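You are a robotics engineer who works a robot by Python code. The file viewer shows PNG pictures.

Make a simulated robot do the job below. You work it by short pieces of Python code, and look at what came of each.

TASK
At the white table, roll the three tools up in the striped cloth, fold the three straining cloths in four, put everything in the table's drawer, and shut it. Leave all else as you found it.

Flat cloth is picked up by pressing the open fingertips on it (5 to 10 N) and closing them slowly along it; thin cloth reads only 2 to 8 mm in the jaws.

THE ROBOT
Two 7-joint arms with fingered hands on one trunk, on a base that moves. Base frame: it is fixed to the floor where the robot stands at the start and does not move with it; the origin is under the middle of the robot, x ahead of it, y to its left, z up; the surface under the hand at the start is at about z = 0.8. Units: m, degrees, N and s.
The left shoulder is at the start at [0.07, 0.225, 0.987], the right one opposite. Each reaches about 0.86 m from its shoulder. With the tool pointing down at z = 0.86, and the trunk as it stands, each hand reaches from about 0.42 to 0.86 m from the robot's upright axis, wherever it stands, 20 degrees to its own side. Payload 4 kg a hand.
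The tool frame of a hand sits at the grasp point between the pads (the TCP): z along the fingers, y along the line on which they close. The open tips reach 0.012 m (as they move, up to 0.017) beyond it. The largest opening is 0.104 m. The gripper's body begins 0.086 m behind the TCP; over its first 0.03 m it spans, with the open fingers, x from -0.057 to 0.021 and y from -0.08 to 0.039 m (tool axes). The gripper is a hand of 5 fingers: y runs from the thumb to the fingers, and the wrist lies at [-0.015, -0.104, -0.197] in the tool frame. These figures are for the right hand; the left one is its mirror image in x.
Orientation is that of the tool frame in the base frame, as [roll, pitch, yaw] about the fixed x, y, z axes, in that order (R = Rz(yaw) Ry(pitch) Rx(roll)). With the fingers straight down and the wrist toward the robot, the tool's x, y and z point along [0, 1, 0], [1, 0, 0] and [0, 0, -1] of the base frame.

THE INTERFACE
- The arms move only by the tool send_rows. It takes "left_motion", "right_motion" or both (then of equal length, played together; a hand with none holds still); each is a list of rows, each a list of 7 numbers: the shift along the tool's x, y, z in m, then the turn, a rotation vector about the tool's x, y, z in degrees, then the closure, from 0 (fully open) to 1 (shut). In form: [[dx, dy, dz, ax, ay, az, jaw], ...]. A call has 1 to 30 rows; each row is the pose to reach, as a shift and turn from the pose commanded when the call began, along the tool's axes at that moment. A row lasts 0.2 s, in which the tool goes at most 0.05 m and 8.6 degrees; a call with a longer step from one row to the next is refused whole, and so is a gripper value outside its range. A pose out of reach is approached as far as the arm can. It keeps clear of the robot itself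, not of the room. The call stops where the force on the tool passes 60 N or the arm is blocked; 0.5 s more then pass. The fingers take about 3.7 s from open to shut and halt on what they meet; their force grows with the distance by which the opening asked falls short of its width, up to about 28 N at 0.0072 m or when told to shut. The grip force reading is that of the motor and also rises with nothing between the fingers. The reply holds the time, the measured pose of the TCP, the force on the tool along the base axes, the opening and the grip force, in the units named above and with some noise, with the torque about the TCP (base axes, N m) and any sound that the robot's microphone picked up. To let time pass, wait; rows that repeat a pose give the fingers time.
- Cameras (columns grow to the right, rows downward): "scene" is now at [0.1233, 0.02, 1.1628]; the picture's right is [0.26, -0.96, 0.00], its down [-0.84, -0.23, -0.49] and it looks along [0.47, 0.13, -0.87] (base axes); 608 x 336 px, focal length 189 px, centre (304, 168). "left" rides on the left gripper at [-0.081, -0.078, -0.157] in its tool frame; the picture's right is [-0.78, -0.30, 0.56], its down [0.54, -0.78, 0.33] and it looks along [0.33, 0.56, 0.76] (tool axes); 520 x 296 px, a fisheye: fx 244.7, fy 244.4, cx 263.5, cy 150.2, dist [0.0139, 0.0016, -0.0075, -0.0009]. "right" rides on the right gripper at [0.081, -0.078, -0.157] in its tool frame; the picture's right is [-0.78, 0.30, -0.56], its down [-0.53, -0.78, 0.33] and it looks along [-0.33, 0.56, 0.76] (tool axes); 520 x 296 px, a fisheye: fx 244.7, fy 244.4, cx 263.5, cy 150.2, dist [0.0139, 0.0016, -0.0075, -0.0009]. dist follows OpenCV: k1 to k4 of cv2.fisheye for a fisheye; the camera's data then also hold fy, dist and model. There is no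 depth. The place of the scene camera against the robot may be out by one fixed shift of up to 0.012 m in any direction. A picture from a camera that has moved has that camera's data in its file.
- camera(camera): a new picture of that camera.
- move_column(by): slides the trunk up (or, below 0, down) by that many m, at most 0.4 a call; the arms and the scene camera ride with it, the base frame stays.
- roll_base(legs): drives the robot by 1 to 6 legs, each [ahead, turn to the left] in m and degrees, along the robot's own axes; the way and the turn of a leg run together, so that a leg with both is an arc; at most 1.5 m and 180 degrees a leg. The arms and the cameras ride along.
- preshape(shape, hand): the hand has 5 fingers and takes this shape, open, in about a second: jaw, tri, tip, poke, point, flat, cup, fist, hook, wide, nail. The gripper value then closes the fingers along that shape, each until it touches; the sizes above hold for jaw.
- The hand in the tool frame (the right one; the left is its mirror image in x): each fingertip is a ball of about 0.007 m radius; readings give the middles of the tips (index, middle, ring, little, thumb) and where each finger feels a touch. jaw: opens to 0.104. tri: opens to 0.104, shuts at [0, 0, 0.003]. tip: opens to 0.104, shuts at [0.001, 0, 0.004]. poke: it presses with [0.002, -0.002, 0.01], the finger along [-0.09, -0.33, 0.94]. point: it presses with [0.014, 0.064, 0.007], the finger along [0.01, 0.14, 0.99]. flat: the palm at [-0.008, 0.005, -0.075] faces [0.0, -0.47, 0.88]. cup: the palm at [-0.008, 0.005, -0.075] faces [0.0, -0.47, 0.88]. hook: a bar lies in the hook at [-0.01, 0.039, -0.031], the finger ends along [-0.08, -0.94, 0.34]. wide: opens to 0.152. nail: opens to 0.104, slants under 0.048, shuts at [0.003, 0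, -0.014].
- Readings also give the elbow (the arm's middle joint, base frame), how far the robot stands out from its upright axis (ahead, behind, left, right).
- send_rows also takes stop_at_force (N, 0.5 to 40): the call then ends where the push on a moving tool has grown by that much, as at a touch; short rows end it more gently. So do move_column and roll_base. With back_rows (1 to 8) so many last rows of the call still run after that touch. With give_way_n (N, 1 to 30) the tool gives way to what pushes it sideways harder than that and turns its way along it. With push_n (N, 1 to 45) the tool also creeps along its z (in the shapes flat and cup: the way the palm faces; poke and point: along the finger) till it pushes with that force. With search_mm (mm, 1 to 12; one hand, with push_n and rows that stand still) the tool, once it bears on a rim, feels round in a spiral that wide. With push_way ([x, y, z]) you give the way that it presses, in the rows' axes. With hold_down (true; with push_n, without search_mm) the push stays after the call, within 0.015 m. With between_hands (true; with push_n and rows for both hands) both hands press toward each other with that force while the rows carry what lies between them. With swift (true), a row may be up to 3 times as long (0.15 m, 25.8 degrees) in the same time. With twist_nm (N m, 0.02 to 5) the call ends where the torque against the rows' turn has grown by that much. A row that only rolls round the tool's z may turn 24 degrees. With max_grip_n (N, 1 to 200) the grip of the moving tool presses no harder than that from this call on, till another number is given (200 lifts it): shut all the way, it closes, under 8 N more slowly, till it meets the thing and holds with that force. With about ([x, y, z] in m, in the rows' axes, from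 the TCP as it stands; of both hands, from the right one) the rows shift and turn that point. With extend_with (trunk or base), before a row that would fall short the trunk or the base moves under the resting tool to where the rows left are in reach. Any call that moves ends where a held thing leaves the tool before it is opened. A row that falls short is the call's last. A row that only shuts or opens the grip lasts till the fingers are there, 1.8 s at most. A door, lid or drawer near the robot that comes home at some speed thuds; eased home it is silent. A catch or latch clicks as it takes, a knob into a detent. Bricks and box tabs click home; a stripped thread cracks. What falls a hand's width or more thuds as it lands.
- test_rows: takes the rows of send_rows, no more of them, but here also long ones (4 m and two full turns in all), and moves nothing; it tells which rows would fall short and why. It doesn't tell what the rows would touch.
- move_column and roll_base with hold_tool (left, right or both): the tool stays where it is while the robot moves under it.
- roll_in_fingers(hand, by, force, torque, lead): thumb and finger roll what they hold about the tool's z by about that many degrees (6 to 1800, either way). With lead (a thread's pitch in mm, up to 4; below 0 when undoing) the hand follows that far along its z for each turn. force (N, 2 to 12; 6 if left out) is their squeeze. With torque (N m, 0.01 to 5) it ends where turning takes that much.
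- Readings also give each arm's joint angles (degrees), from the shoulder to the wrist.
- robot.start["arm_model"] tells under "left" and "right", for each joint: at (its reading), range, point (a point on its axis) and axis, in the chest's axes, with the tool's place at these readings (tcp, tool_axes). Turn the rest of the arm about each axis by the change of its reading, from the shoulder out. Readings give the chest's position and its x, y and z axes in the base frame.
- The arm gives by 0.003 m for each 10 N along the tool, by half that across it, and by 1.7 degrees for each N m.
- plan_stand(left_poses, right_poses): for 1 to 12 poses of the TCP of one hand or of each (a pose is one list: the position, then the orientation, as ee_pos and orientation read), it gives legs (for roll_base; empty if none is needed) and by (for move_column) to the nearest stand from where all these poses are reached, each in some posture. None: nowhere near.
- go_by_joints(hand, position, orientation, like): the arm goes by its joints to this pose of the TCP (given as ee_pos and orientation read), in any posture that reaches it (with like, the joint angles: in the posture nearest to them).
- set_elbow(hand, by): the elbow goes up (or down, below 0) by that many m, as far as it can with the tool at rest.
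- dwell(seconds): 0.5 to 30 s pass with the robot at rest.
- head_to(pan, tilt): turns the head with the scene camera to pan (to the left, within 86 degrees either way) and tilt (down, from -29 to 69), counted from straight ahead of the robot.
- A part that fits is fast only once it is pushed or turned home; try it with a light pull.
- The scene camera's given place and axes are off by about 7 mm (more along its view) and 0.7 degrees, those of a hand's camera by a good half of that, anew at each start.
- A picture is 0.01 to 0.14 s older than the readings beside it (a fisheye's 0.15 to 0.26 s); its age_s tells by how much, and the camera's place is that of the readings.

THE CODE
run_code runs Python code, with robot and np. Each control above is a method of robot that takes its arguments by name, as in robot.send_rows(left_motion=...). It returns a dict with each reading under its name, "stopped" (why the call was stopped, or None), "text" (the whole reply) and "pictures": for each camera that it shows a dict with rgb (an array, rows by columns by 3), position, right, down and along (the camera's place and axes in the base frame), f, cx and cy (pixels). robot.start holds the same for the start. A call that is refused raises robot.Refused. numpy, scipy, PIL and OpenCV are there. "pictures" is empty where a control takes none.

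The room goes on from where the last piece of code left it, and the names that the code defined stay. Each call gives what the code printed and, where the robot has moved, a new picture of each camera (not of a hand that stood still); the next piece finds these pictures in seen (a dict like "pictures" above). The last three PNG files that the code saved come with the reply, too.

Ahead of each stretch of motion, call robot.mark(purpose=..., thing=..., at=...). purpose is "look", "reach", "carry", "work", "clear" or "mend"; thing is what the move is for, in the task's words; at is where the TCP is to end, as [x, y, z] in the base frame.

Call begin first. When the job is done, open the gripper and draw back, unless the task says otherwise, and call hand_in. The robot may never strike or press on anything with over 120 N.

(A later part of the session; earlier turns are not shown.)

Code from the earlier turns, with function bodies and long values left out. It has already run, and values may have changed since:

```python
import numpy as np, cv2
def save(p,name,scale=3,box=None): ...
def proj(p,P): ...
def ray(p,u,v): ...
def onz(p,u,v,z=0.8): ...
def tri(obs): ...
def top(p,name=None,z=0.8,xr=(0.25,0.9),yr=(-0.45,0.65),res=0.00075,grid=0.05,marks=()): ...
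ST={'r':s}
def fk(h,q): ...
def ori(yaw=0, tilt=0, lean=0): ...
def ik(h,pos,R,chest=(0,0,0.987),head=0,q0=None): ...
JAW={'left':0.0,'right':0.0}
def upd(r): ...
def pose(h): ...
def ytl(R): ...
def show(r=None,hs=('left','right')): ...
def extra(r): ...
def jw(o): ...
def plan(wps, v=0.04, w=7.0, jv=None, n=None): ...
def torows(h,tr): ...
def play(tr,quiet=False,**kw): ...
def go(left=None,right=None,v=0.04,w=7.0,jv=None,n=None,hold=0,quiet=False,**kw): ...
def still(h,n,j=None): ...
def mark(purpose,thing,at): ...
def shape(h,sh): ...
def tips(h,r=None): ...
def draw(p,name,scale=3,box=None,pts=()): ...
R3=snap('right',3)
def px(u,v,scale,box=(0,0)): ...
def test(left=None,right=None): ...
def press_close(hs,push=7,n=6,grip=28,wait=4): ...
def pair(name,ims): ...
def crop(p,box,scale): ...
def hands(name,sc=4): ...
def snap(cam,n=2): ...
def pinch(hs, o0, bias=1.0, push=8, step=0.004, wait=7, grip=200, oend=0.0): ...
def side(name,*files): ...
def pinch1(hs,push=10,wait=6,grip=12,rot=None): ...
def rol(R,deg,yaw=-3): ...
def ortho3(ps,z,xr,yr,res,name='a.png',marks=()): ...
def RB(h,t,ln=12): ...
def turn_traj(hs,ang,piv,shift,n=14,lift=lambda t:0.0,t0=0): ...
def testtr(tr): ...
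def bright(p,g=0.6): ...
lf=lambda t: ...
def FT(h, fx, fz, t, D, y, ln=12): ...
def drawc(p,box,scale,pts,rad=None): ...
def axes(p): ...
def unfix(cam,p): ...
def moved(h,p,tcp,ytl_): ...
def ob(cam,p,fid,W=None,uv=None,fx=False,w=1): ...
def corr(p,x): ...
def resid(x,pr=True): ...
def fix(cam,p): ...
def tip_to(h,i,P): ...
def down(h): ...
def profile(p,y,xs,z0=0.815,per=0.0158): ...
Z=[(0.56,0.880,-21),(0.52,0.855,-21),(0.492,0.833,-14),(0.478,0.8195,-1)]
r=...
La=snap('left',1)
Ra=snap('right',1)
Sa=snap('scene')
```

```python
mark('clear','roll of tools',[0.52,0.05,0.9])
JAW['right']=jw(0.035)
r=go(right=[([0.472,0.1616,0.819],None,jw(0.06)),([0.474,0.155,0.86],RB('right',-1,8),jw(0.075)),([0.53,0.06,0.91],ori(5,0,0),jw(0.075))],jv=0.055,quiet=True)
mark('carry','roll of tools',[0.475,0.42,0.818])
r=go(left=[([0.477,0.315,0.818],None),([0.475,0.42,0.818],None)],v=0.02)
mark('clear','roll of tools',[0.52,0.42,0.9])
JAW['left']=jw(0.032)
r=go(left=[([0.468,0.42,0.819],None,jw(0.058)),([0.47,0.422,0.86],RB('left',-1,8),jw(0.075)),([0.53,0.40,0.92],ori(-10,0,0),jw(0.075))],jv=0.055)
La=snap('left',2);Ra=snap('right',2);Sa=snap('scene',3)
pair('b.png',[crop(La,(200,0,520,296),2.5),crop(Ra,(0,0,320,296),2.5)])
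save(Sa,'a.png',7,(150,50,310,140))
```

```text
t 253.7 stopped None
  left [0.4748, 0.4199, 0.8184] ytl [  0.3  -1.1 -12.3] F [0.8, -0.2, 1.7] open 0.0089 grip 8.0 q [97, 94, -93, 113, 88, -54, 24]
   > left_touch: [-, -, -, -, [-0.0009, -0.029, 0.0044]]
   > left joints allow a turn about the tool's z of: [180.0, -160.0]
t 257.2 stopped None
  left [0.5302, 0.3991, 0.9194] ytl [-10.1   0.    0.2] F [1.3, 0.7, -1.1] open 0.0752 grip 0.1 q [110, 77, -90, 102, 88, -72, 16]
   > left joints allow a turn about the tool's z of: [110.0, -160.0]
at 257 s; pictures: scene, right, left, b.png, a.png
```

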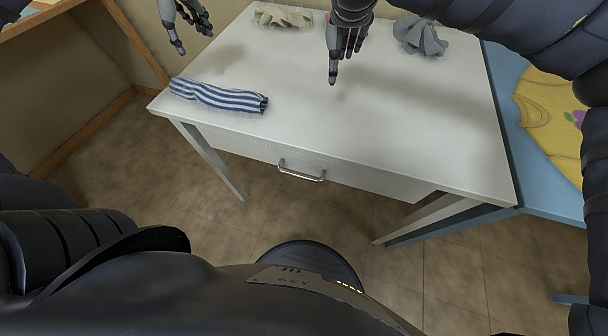

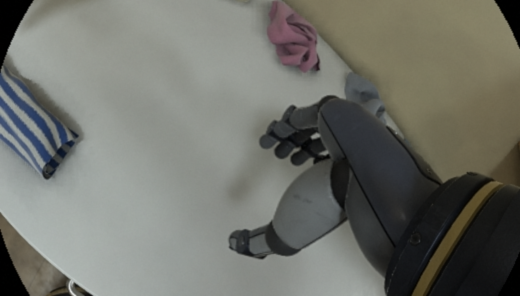

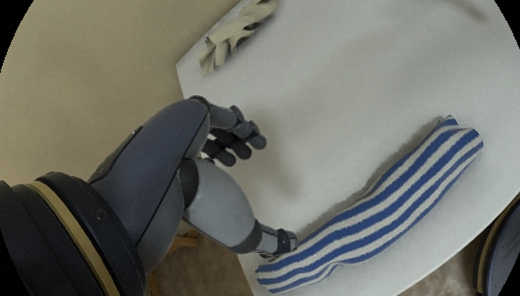

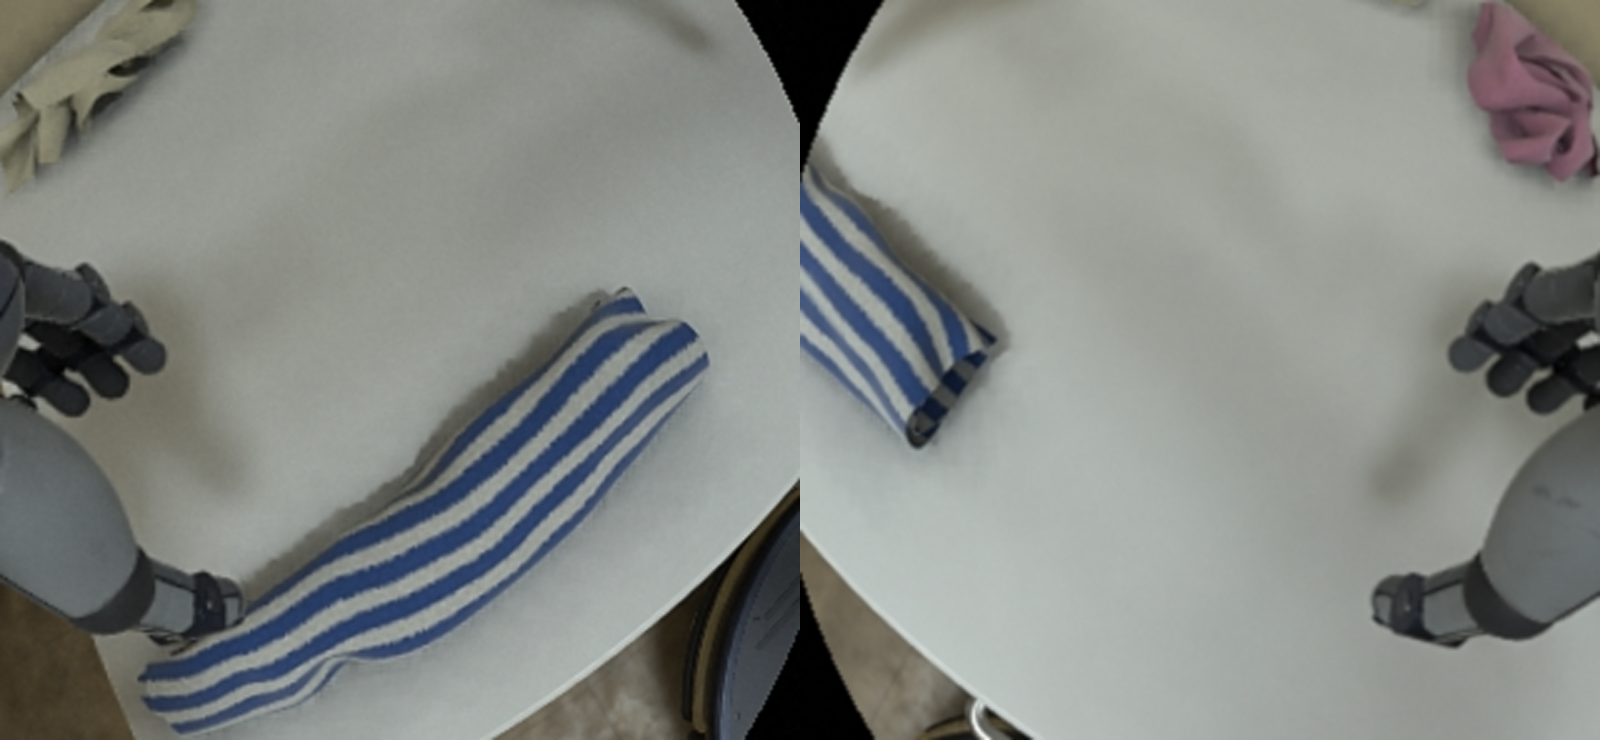

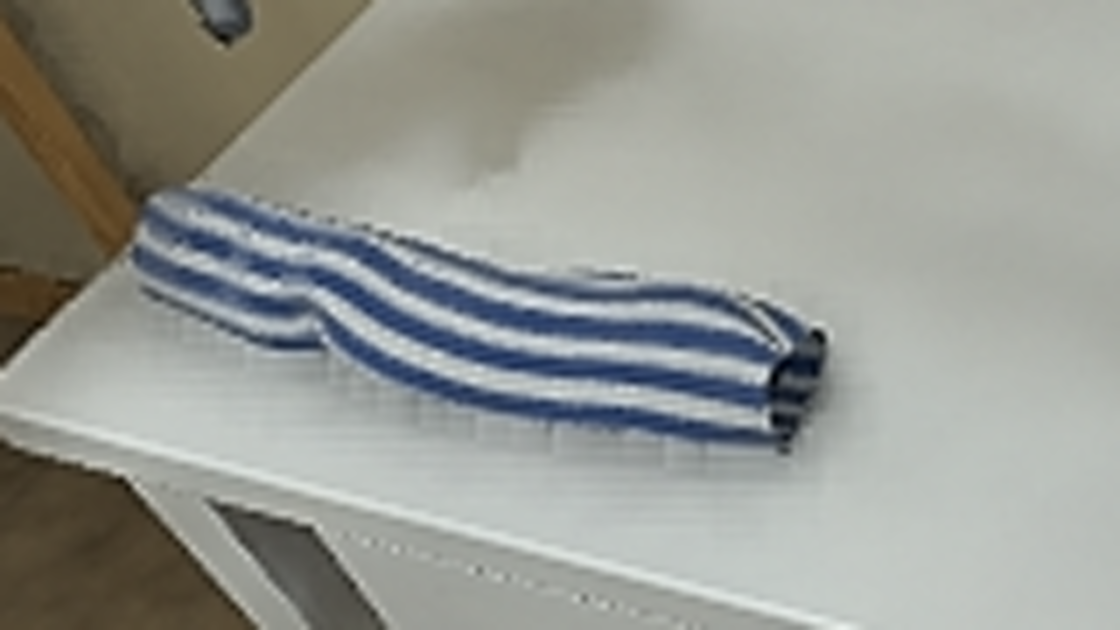

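```python
mark('reach','straining cloths',[0.65,0.06,1.01])
r=upd(robot.move_column(by=0.10)); 
r=upd(robot.roll_base(legs=[[0.12,0]])); 
r=upd(robot.head_to(pan=3,tilt=45)); show(r); extra(r); print(r['robot x, y, heading'],r['chest position'],r['stands out'])
La=snap('left',3);Ra=snap('right',3);Sa=snap('scene',4)
save(Sa,'a.png',6,(170,85,440,185))
pair('b.png',[crop(La,(200,0,520,160),2.5),crop(Ra,(130,0,450,160),2.5)])
```

```text
t 262.0 stopped None
  left [0.6505, 0.3997, 1.0191] ytl [-10.1  -0.2   0.2] F [1.9, 1.7, 0.2] open 0.0752 grip 0.1 q [110, 77, -90, 102, 88, -72, 16]
  right [0.6506, 0.0608, 1.0102] ytl [ 4.9 -0.2  0. ] F [0.0, 0.2, -0.7] open 0.0726 grip 0.1 q [101, 11, -81, 96, 65, -93, 78]
[0.1215, -0.0015, 0.1] [0.1207, 0.0003, 1.0874] [0.6, 0.27, 0.61, 0.32]
at 262 s; pictures: scene, right, left, a.png, b.png
```

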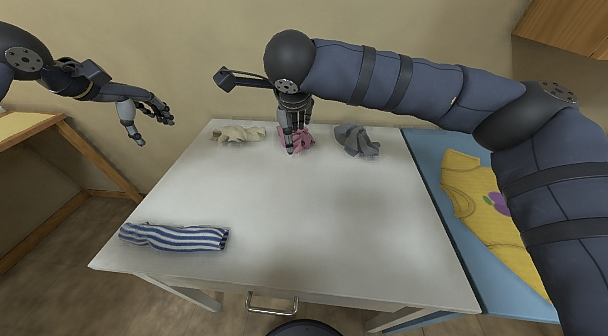

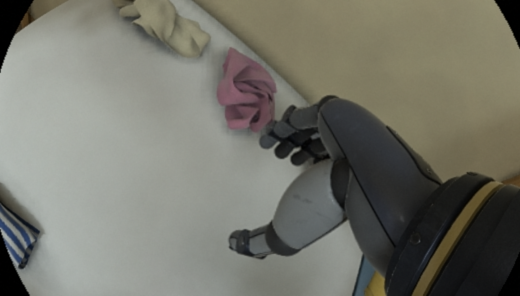

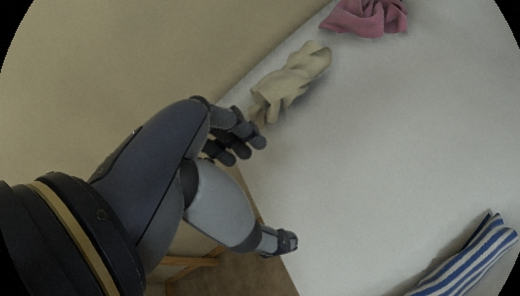

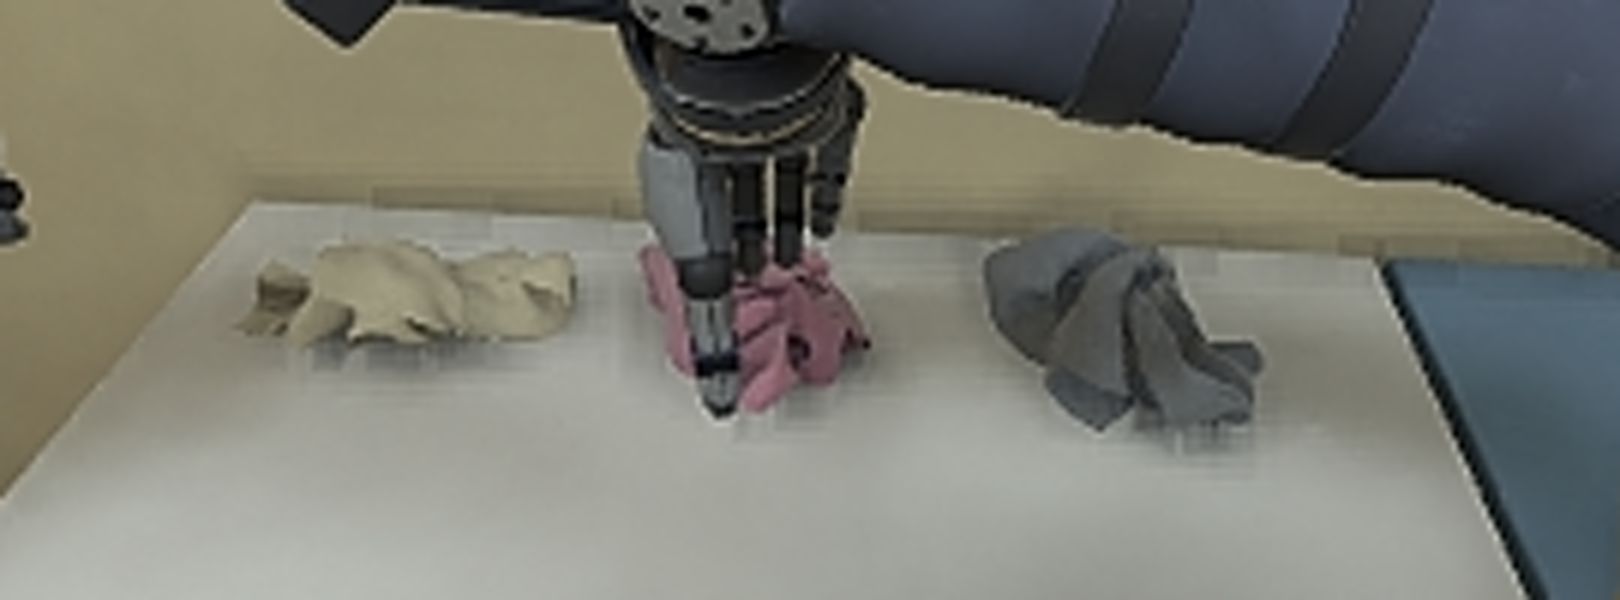

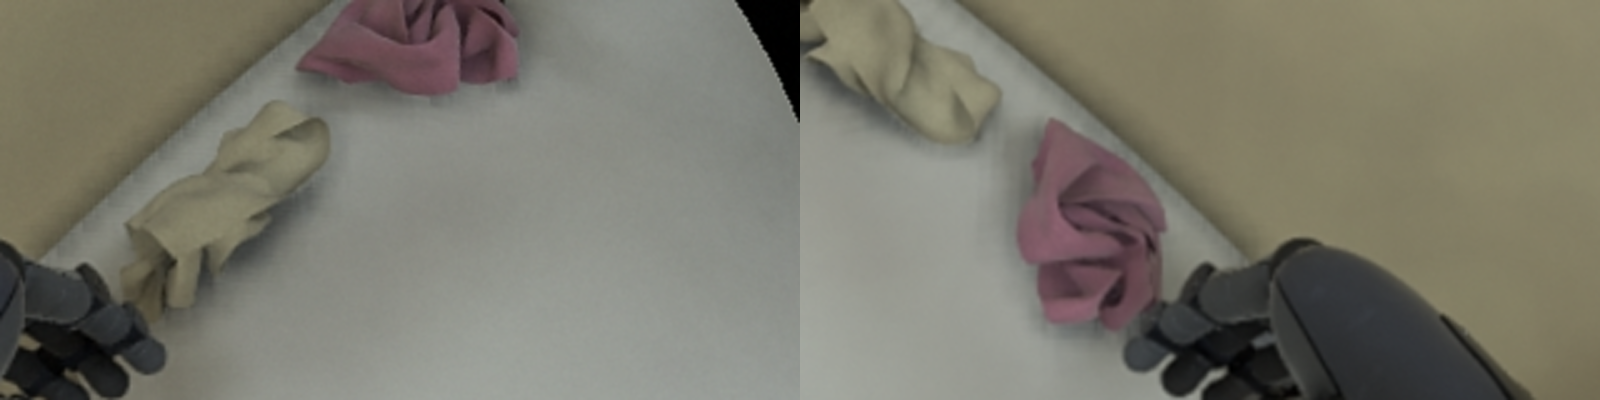

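```python
mark('reach','pink straining cloth',[0.90,0.0,0.815])
shape('right','tip')
r=go(right=[([0.885,-0.03,0.895],ori(5,-10,0),jw(0.05))])
Rb=snap('right',3);Sb=snap('scene',3)
save(bright(Rb,0.8),'a.png',5,(70,10,330,210))
save(bright(Sb,0.8),'b.png',10,(265,105,345,165))
```

```text
t 265.2 stopped None
  right [0.8852, -0.03, 0.8941] ytl [ 5.2 -9.8 -0.3] F [1.2, 0.0, 0.7] open 0.0492 grip 0.1 q [87, 10, -88, 56, 52, -56, 51]
   > right joints allow a turn about the tool's z of: [50.0, -60.0]
at 265 s; pictures: scene, right, a.png, b.png
```

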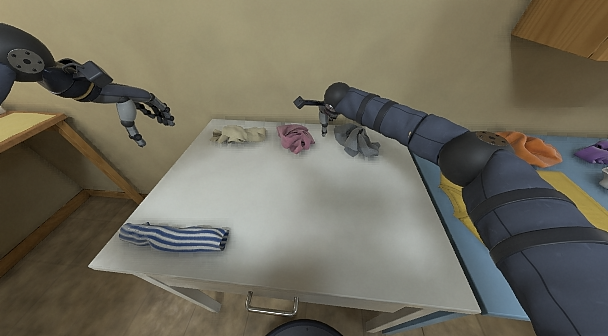

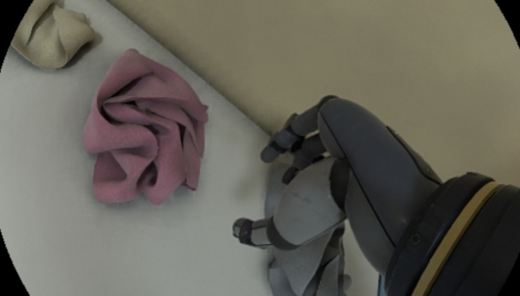

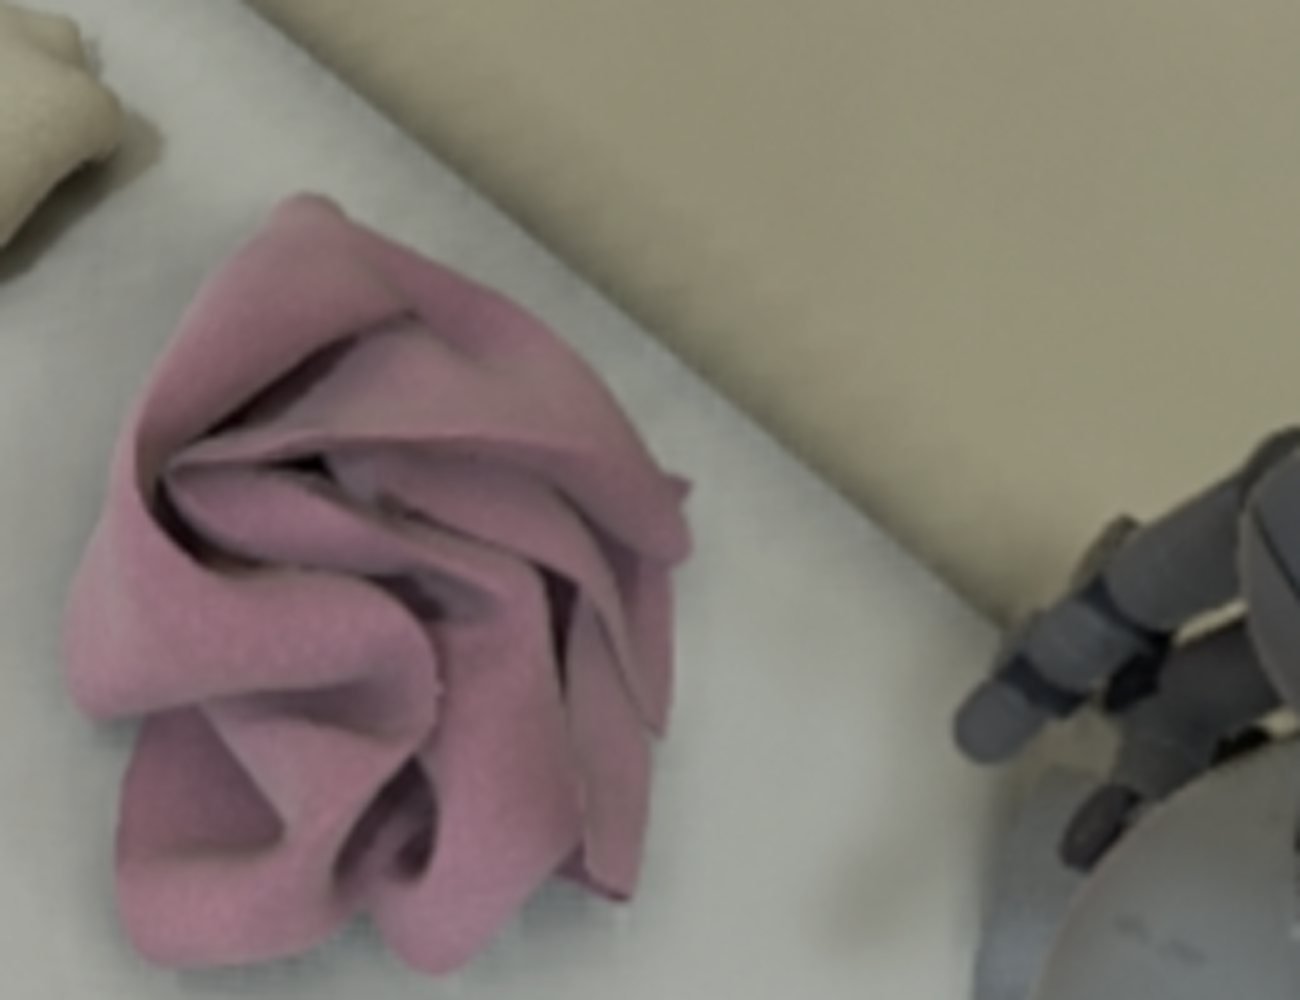

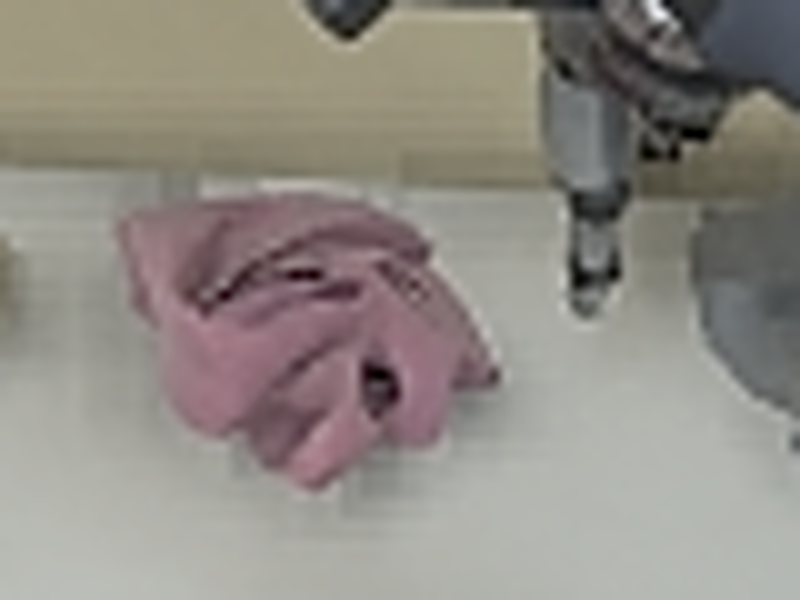

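```python
R3c=fix('right',R3)
print(tri([(Rb,*px(630,897,5,(70,10))),(Sb,*px(497,378,10,(265,105))),(R3c,*px(831,264,3))]))
print(tri([(Rb,*px(660,735,5,(70,10))),(R3c,*px(819,190,3))]))
print(tri([(Rb,*px(440,970,5,(70,10))),(R3c,*px(742,293,3))]))
top(bright(Rb,0.7),'a.png',z=0.815,xr=(0.82,1.06),yr=(-0.05,0.2),res=0.0003,grid=0.025)
top(bright(R3c,0.7),'b.png',z=0.815,xr=(0.82,1.06),yr=(-0.05,0.2),res=0.0003,grid=0.025)
side('a.png','a.png','b.png')
```

```text
(array([ 0.897, -0.003,  0.814]), [0.001954958179753179, 0.0009105012916426742, 0.0011104774015105708])
(array([0.94 , 0.012, 0.809]), [0.0006705749289586058, 0.0006705749289586045])
(array([0.863, 0.024, 0.806]), [0.0006990783490122472, 0.0006990783490122332])
at 265 s; pictures: a.png
```

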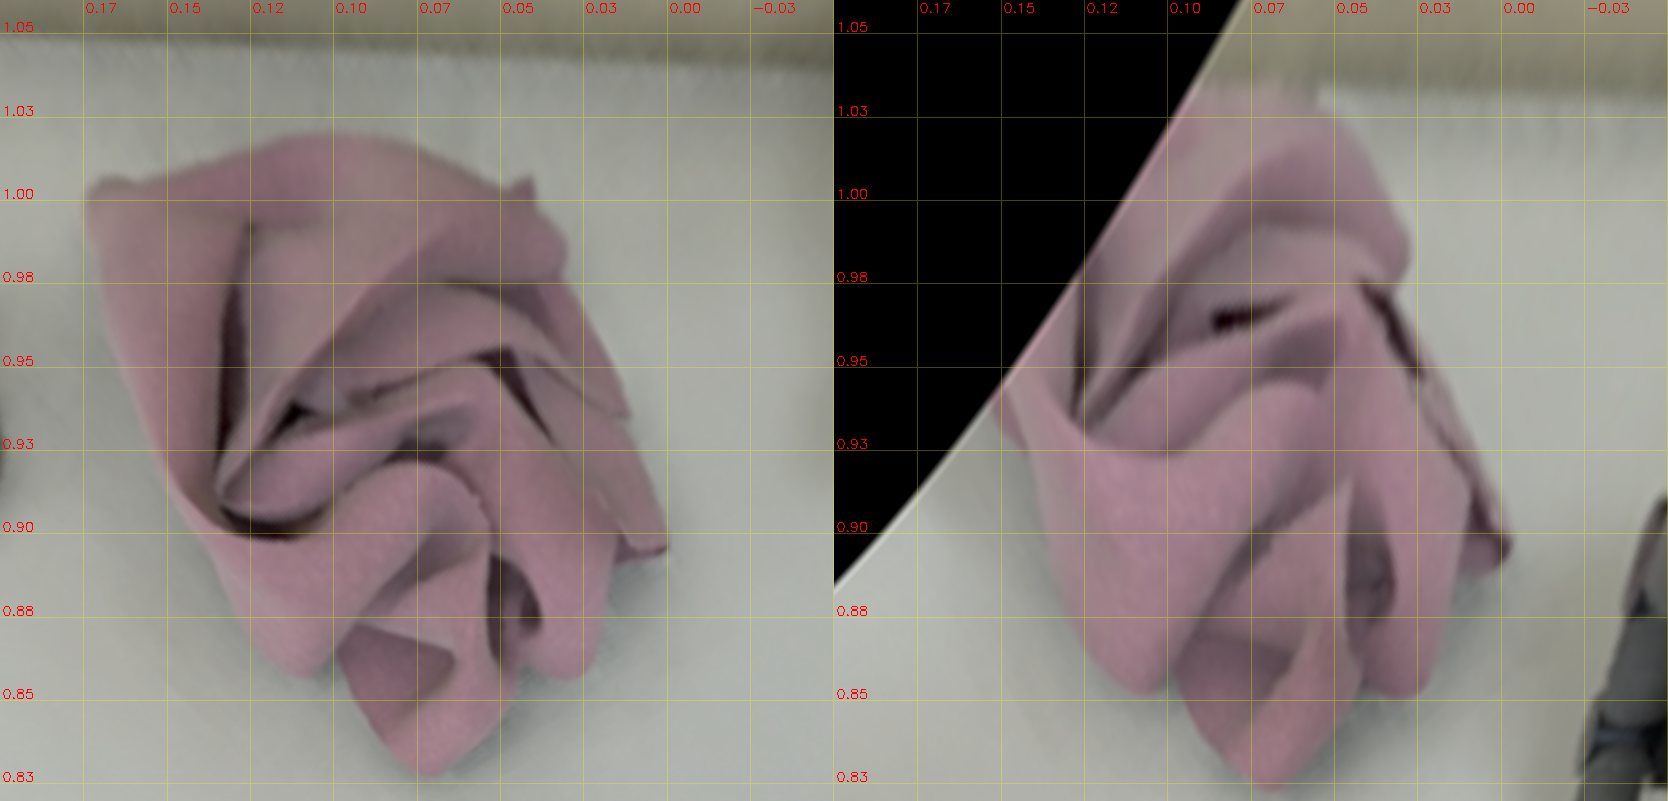

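```python
mark('reach','pink straining cloth',[0.885,0.032,0.818])
r=go(right=[([0.884,0.028,0.86],ori(8,-4,0),jw(0.056)),([0.884,0.032,0.819],ori(8,-4,0))],v=0.02)
r=upd(robot.send_rows(right_motion=still('right',2,1.0),max_grip_n=12)); show(r,['right']); extra(r); print(r['right_fingertips'][0],r['right_fingertips'][4])
Rw=[([0.87,0.03,0.90],ori(10,-8,0)),([0.78,0.015,1.10],ori(20,-35,0)),([0.68,0.0,1.27],ori(30,-60,0))]
test(right=Rw)
mark('carry','pink straining cloth',[0.68,0.0,1.27])
r=go(right=Rw,v=0.035); print(r['right_fingertips'][0],r['right_fingertips'][4])
```

```text
t 267.0 stopped None
  right [0.8844, 0.0327, 0.8192] ytl [ 8.  -4.2  0.3] F [-0.3, 0.0, 1.8] open 0.0551 grip 0.0 q [81, -5, -86, 32, 56, -51, 40]
   > right joints allow a turn about the tool's z of: [20.0, -30.0]
t 270.3 stopped None
  right [0.8844, 0.033, 0.8197] ytl [ 8.1 -4.2  0.3] F [-0.2, 0.0, 1.9] open 0.0 grip 12.0 q [81, -5, -86, 32, 56, -51, 40]
   > right joints allow a turn about the tool's z of: [20.0, -30.0]
[0.0012, 0.0064, 0.0045] [-0.0003, -0.007, 0.004]
  every row is in reach
t 274.2 stopped None
  right [0.6797, 0.0008, 1.2706] ytl [ 29.9 -60.2  -0. ] F [0.8, 0.7, -1.2] open 0.0 grip 11.9 q [105, 37, -69, 116, 30, -56, 70]
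   > right joints allow a turn about the tool's z of: [120.0, -40.0]
[0.0016, 0.0051, 0.0045] [-0.0003, -0.0079, 0.0041]
at 274 s; pictures: scene, right
```

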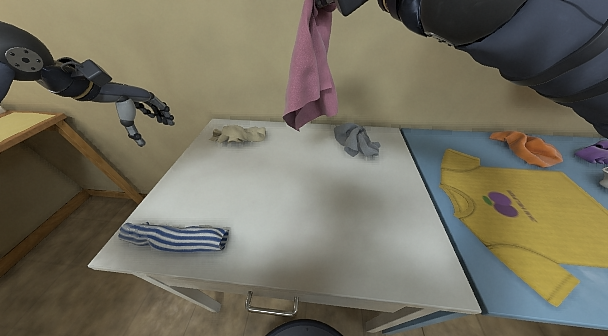

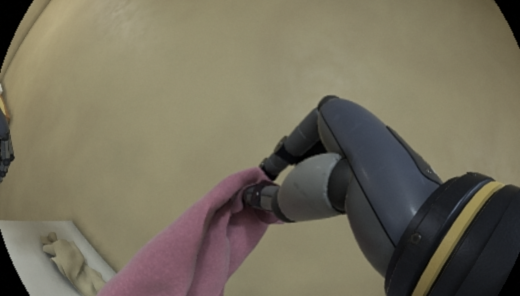

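```python
import time
ps=snap('scene',3); pl=snap('left',3); pr=snap('right',3)
save(ps,'s.png',2); save(pl,'l.png',2); save(pr,'r.png',2)
```

```text
at 277 s; pictures: s.png, l.png, r.png
```

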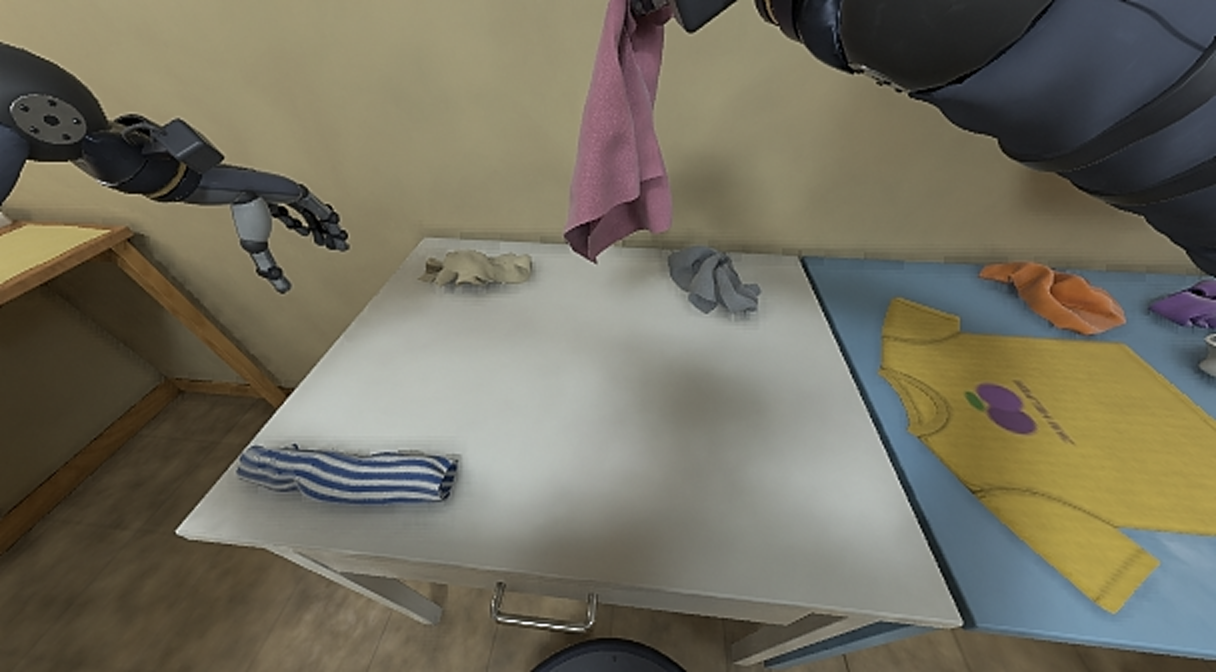

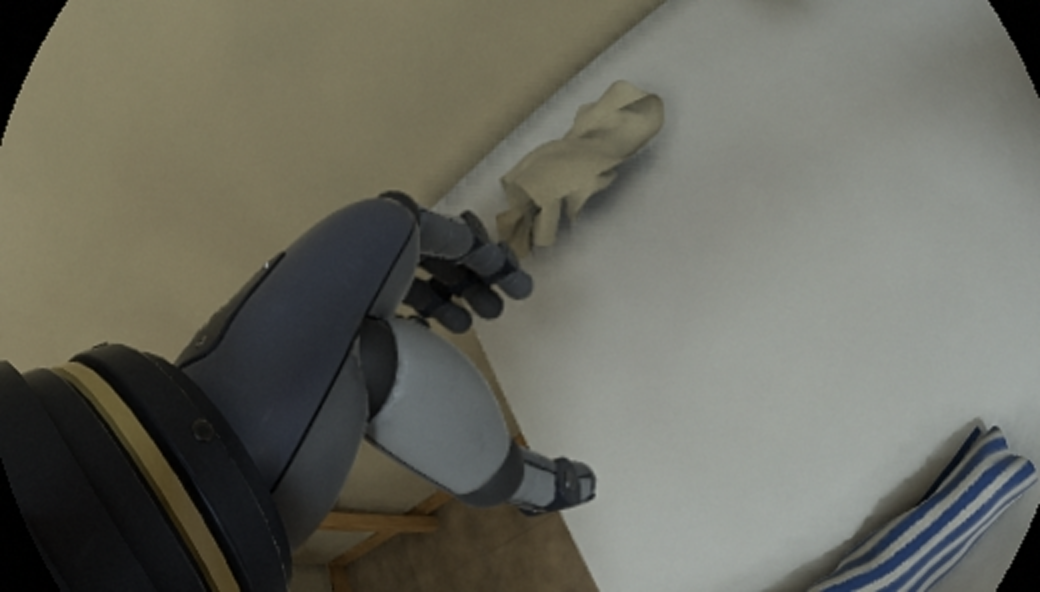

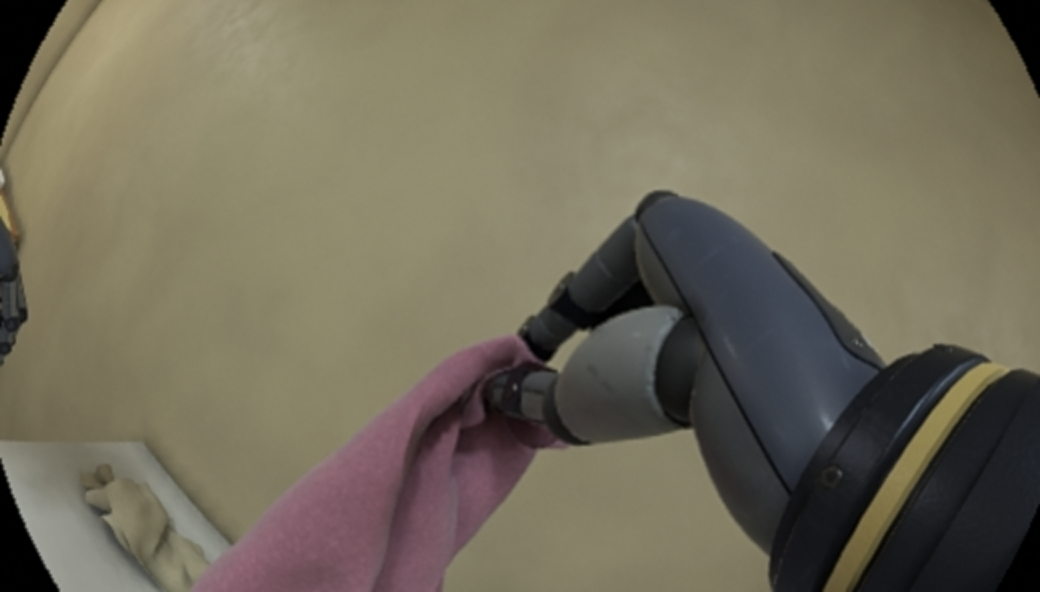

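```python
ps=snap('scene',6)
save(bright(ps,1.3),'s.png',7,(260,0,360,145))
show(); 
for u,v in [(298,131),(284,117),(338,118)]:
    d=ray(ps,u,v)
    for x in (0.64,0.68,0.72):
        t=(x-ps['position'][0])/d[0]; print((u,v),(ps['position']+t*d).round(3))
print(ps['position'])
print(robot.start['arm_model'])
```

```text
t 274.2 stopped None
  left [0.6505, 0.3997, 1.0191] ytl [-10.   -0.2   0.2] F [1.7, 0.9, -0.9] open 0.0752 grip 0.1 q [110, 77, -90, 102, 88, -72, 16]
  right [0.6797, 0.0008, 1.2706] ytl [ 29.9 -60.2  -0. ] F [0.8, 0.7, -1.2] open 0.0 grip 11.9 q [105, 37, -69, 116, 30, -56, 70]
(298, 131) [0.64  0.039 1.038]
(298, 131) [0.68  0.042 1.011]
(298, 131) [0.72  0.046 0.985]
(284, 117) [0.64  0.069 1.074]
(284, 117) [0.68  0.076 1.051]
(284, 117) [0.72  0.083 1.028]
(338, 118) [ 0.64  -0.05   1.075]
(338, 118) [ 0.68  -0.056  1.052]
(338, 118) [ 0.72  -0.062  1.029]
[0.267 0.004 1.289]
{'left': {'at': [62.65, 58.08, -33.04, 112.77, 62.34, -97.68, 36.88], 'range': [[-66.0, 170.0], [-23.0, 147.0], [-147.0, 147.0], [2.0, 144.0], [-164.0, 164.0], [-115.0, 115.0], [-172.0, 172.0]], 'point': [[0.0698, 0.1549, 0.0001], [0.0698, 0.2249, 0.0001], [0.1163, 0.3089, -0.0239], [0.2407, 0.4992, -0.0694], [0.3104, 0.4537, -0.0117], [0.4268, 0.3284, 0.1115], [0.4599, 0.3284, 0.0676]], 'axis': [[0.0, -1.0, -0.0001], [0.4593, -0.0001, 0.8883], [-0.4697, -0.8488, 0.2428], [0.3816, -0.4432, -0.8111], [-0.5522, 0.5943, -0.5846], [-0.4794, -0.8001, -0.3606], [-0.6021, 0.0009, 0.7984]], 'slides': [False, False, False, False, False, False, False], 'tcp': [0.5313, 0.3132, -0.0857], 'tool_axes': [[0.0003, 1.0, -0.001], [1.0, -0.0003, 0.0004], [0.0004, -0.001, -1.0]]}, 'right': {'at': [87.08, 31.52, -62.93, 98.01, -122.63, 97.3, -123.79], 'range': [[-66.0, 170.0], [-23.0, 147.0],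 [-147.0, 147.0], [2.0, 144.0], [-164.0, 164.0], [-115.0, 115.0], [-172.0, 172.0]], 'point': [[0.0698, -0.1551, 0.0001], [0.0698, -0.2251, 0.0001], [0.1541, -0.2768, -0.0042], [0.3605, -0.3824, -0.0056], [0.4149, -0.3089, 0.0377], [0.4918, -0.1351, 0.1289], [0.5249, -0.1351, 0.085]], 'axis': [[0.0, -1.0, -0.0001], [-0.0507, 0.0001, -0.9987], [0.8514, -0.5227, -0.0433], [-0.1925, -0.3881, 0.9013], [0.3646, 0.8245, 0.4328], [-0.6635, 0.5561, -0.5005], [0.6017, -0.001, -0.7987]], 'slides': [False, False, False, False, False, False, False], 'tcp': [0.5962, -0.1203, -0.0684], 'tool_axes': [[0.0006, 1.0, -0.0008], [1.0, -0.0006, -0.0001], [-0.0001, -0.0008, -1.0]]}}
at 277 s; pictures: s.png
```

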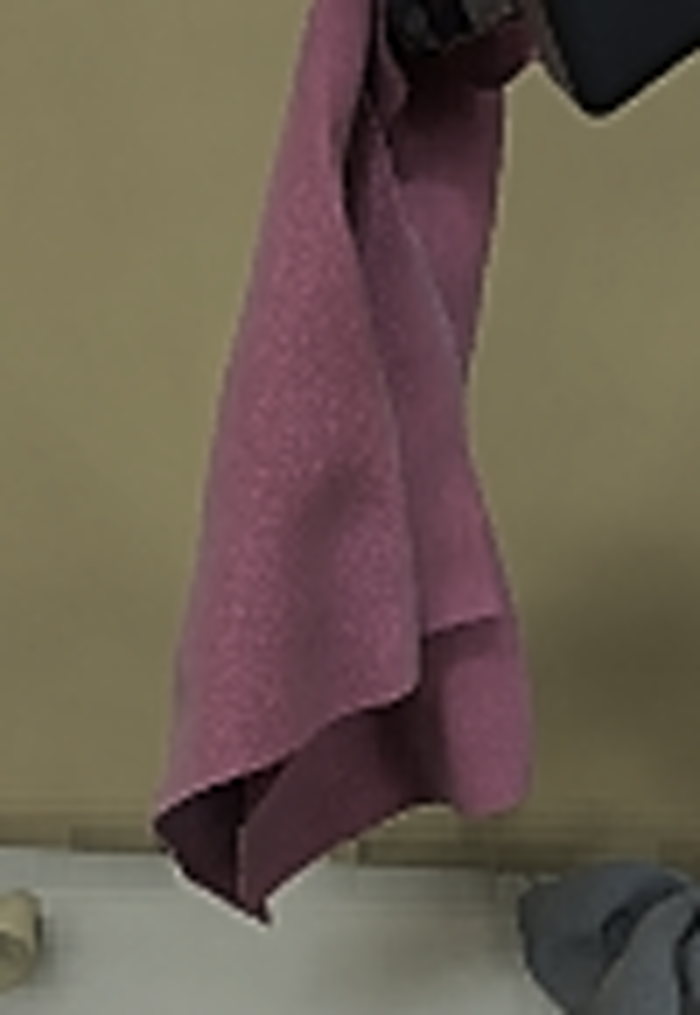

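```python
print(ST['r']['right_fingertips'])
CH=(0.121,0,1.087)
for yaw in (-30,0,30,60):
  for ln in (-60,-75,-90):
    q,e1,e2,pts=ik('left',(0.68,0.05,1.02),ori(yaw,0,ln),chest=CH)
    print(yaw,ln,q.round(),round(e1,1),round(e2,1),'elbow',pts[3].round(2))
test(left=[((0.67,0.17,1.01),ori(10,0,-85)),((0.68,0.05,1.02),ori(10,0,-85))])
```

```text
[[0.0016, 0.0051, 0.0045], [-0.0094, -0.0026, -0.0568], [-0.0246, -0.0039, -0.0657], [-0.0366, -0.0047, -0.0703], [-0.0003, -0.0079, 0.0041]]
-30 -60 [ 81.  45. -73.  88. 130. -50.  19.] 0.0 0.0 elbow [0.44 0.44 1.05]
-30 -75 [ 71.  44. -66.  85. 141. -49.  14.] 0.0 0.0 elbow [0.43 0.44 1.01]
-30 -90 [ 61.  41. -58.  83. 150. -50.  11.] 0.0 0.0 elbow [0.42 0.43 0.97]
0 -60 [ 82.  54. -76. 113.  72. -33.  89.] 0.0 0.0 elbow [0.4  0.48 1.06]
0 -75 [ 67.  55. -67. 113.  72. -21.  89.] 0.0 0.0 elbow [0.38 0.48 1.01]
0 -90 [ 54.  53. -59. 111.  81.  -8.  80.] 0.0 0.0 elbow [0.37 0.48 0.97]
30 -60 [ 70.  44. -64. 128.  29. -73. 132.] 0.0 0.0 elbow [0.43 0.44 1.01]
30 -75 [ 50.  42. -51. 130.  12. -62. 134.] 0.0 0.0 elbow [0.39 0.43 0.93]
30 -90 [ 19.  15. -21. 128.   8. -49. 105.] 0.0 0.0 elbow [0.31 0.3  0.79]
60 -60 [  75.   25.  -72.  125.   14. -113.  151.] 0.0 0.0 elbow [0.49 0.35 1.02]
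60 -75 [  64.   26.  -71.  128.   -8. -106.  154.] 0.0 0.0 elbow [0.47 0.35 0.96]
60 -90 [ 55.  27. -73. 126. -28. -98. 162.] 0.0 0.0 elbow [0.44 0.36 0.92]
  every row is in reach
at 277 s; pictures: scene
```

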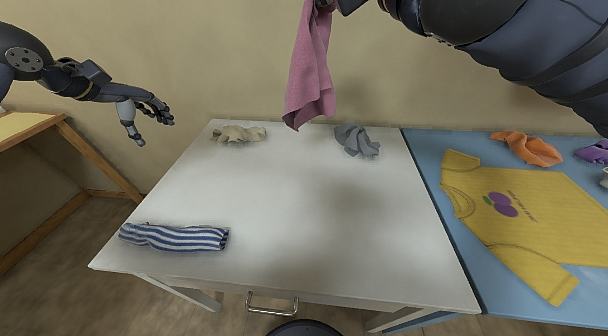

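```python
mark('reach','pink straining cloth',(0.68,0.05,1.02))
shape('left','tip')
r=go(left=[((0.68,0.16,1.03),ori(0,0,-68),jw(0.06))],v=0.04,w=7,jv=0.055)
ps=snap('scene',4); pl=snap('left',4)
save(bright(pl,0.75),'l.png',2.5); save(bright(ps,0.8),'s.png',4,(160,0,400,180))
```

```text
t 280.7 stopped None
  left [0.6801, 0.1603, 1.0296] ytl [ -0.2   0.1 -67.9] F [0.8, 1.4, 4.8] open 0.0604 grip 0.1 q [88, 70, -88, 109, 122, -22, 42]
   > left joints allow a turn about the tool's z of: [0.0, -160.0]
at 281 s; pictures: scene, left, l.png, s.png
```

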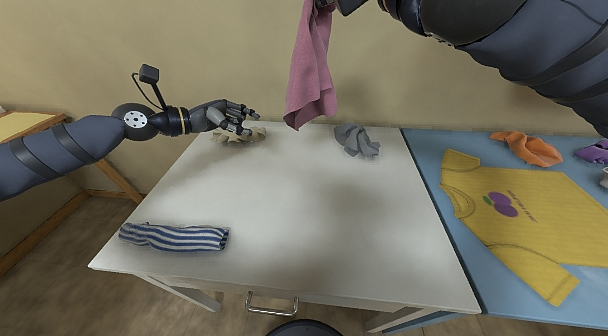

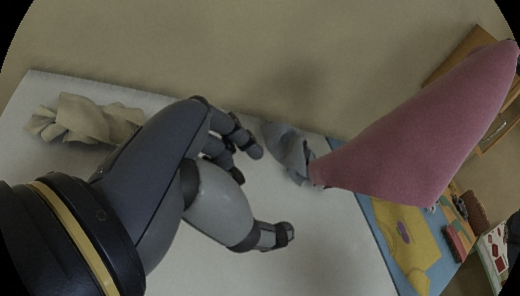

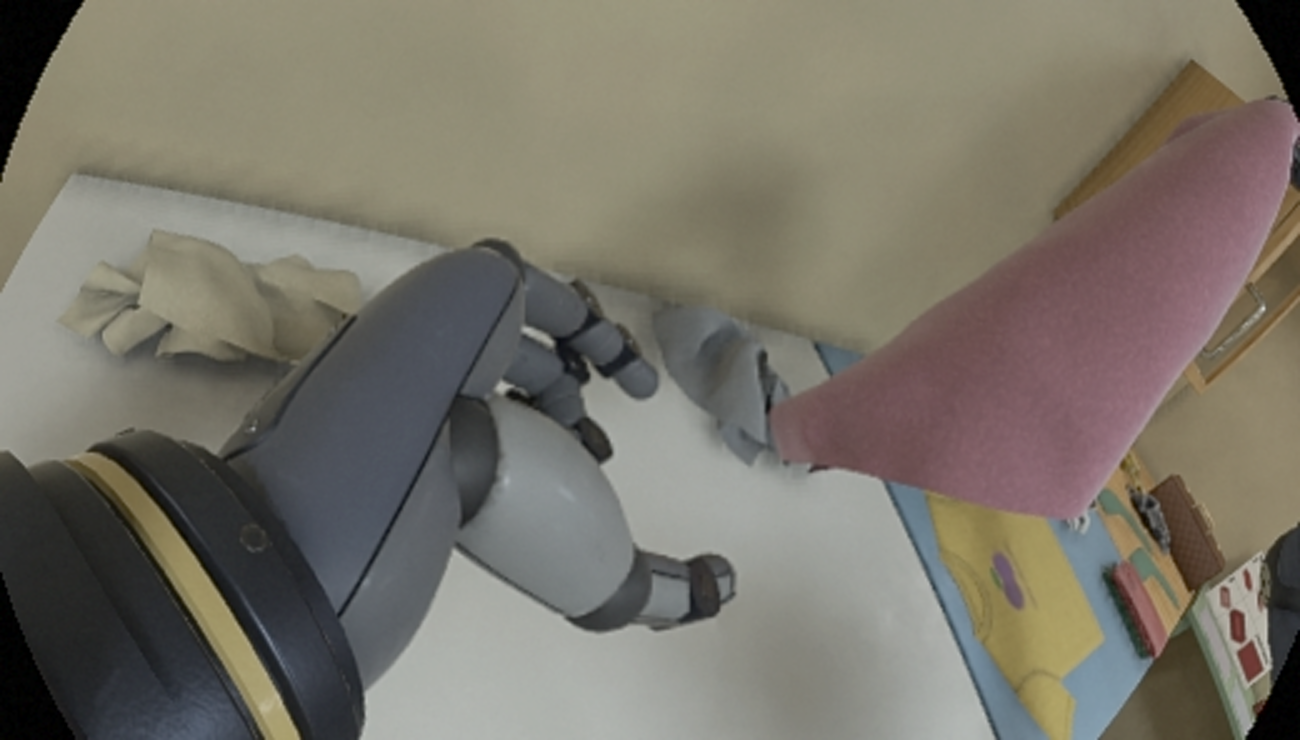

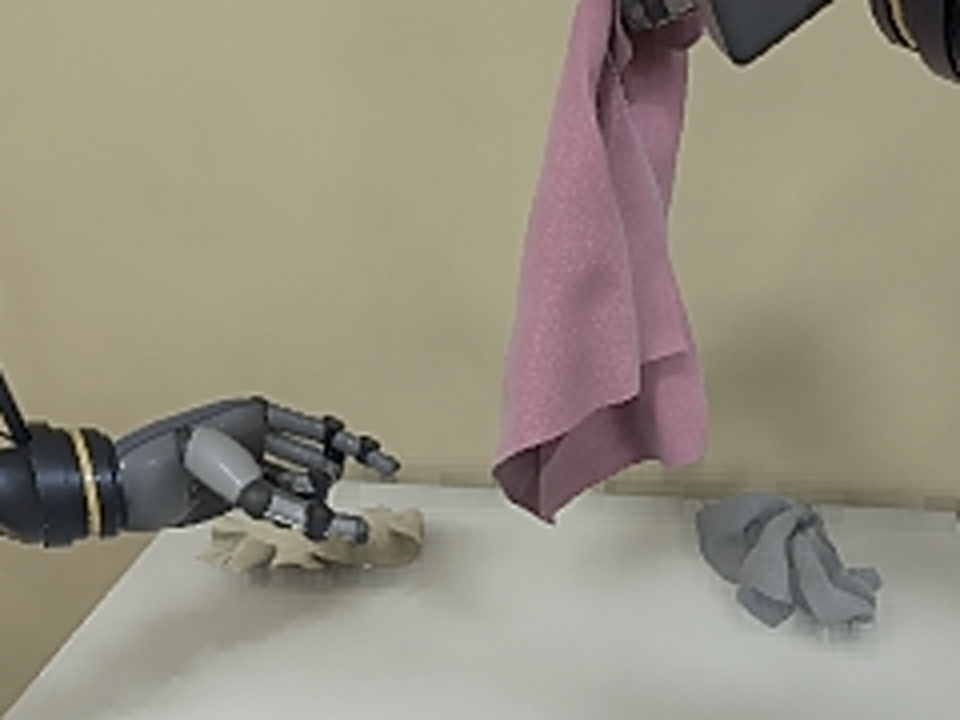

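```python
ps=snap('scene',8); pl=snap('left',8)
def epi(pa,uv,pb,ts=np.arange(0.3,0.75,0.02)):
    d=ray(pa,*uv); return [pa['position']+t*d for t in ts]
def gridcrop(p,box,scale,pts=(),step=10,g=0.75):
    im=drawc(bright(p,g),box,scale,pts)
    for u in range((box[0]//step+1)*step,box[2],step):
        x=int((u-box[0]+.5)*scale); cv2.line(im,(x,0),(x,8),(255,255,0),1); cv2.putText(im,str(u),(x-12,20),cv2.FONT_HERSHEY_SIMPLEX,0.4,(255,255,0),1)
    for v in range((box[1]//step+1)*step,box[3],step):
        y=int((v-box[1]+.5)*scale); cv2.line(im,(0,y),(8,y),(255,255,0),1); cv2.putText(im,str(v),(10,y+4),cv2.FONT_HERSHEY_SIMPLEX,0.4,(255,255,0),1)
    return im
E=epi(ps,(298,131),pl)
pair('a.png',[gridcrop(ps,(270,85,330,145),10),gridcrop(pl,(295,145,355,205),10,E)])
for X in E: print(X.round(3),proj(pl,X).round(1))
```

```text
[0.515 0.027 1.122] [495.4 280.4]
[0.532 0.029 1.111] [480.  272.2]
[0.548 0.03  1.1  ] [463.9 263.6]
[0.565 0.032 1.089] [447.4 254.7]
[0.581 0.033 1.078] [430.7 245.8]
[0.598 0.035 1.067] [414.1 236.8]
[0.614 0.036 1.056] [397.9 228.1]
[0.631 0.038 1.044] [382.2 219.6]
[0.647 0.04  1.033] [367.2 211.4]
[0.664 0.041 1.022] [352.9 203.7]
[0.68  0.043 1.011] [339.4 196.3]
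[0.697 0.044 1.   ] [326.8 189.4]
[0.714 0.046 0.989] [315. 183.]
[0.73  0.047 0.978] [304. 177.]
[0.747 0.049 0.967] [293.8 171.4]
[0.763 0.05  0.955] [284.3 166.2]
[0.78  0.052 0.944] [275.6 161.4]
[0.796 0.053 0.933] [267.5 157. ]
[0.813 0.055 0.922] [260.  152.9]
[0.829 0.056 0.911] [253. 149.]
[0.846 0.058 0.9  ] [246.6 145.5]
[0.862 0.059 0.889] [240.6 142.2]
[0.879 0.061 0.878] [235.  139.1]
at 281 s; pictures: a.png
```

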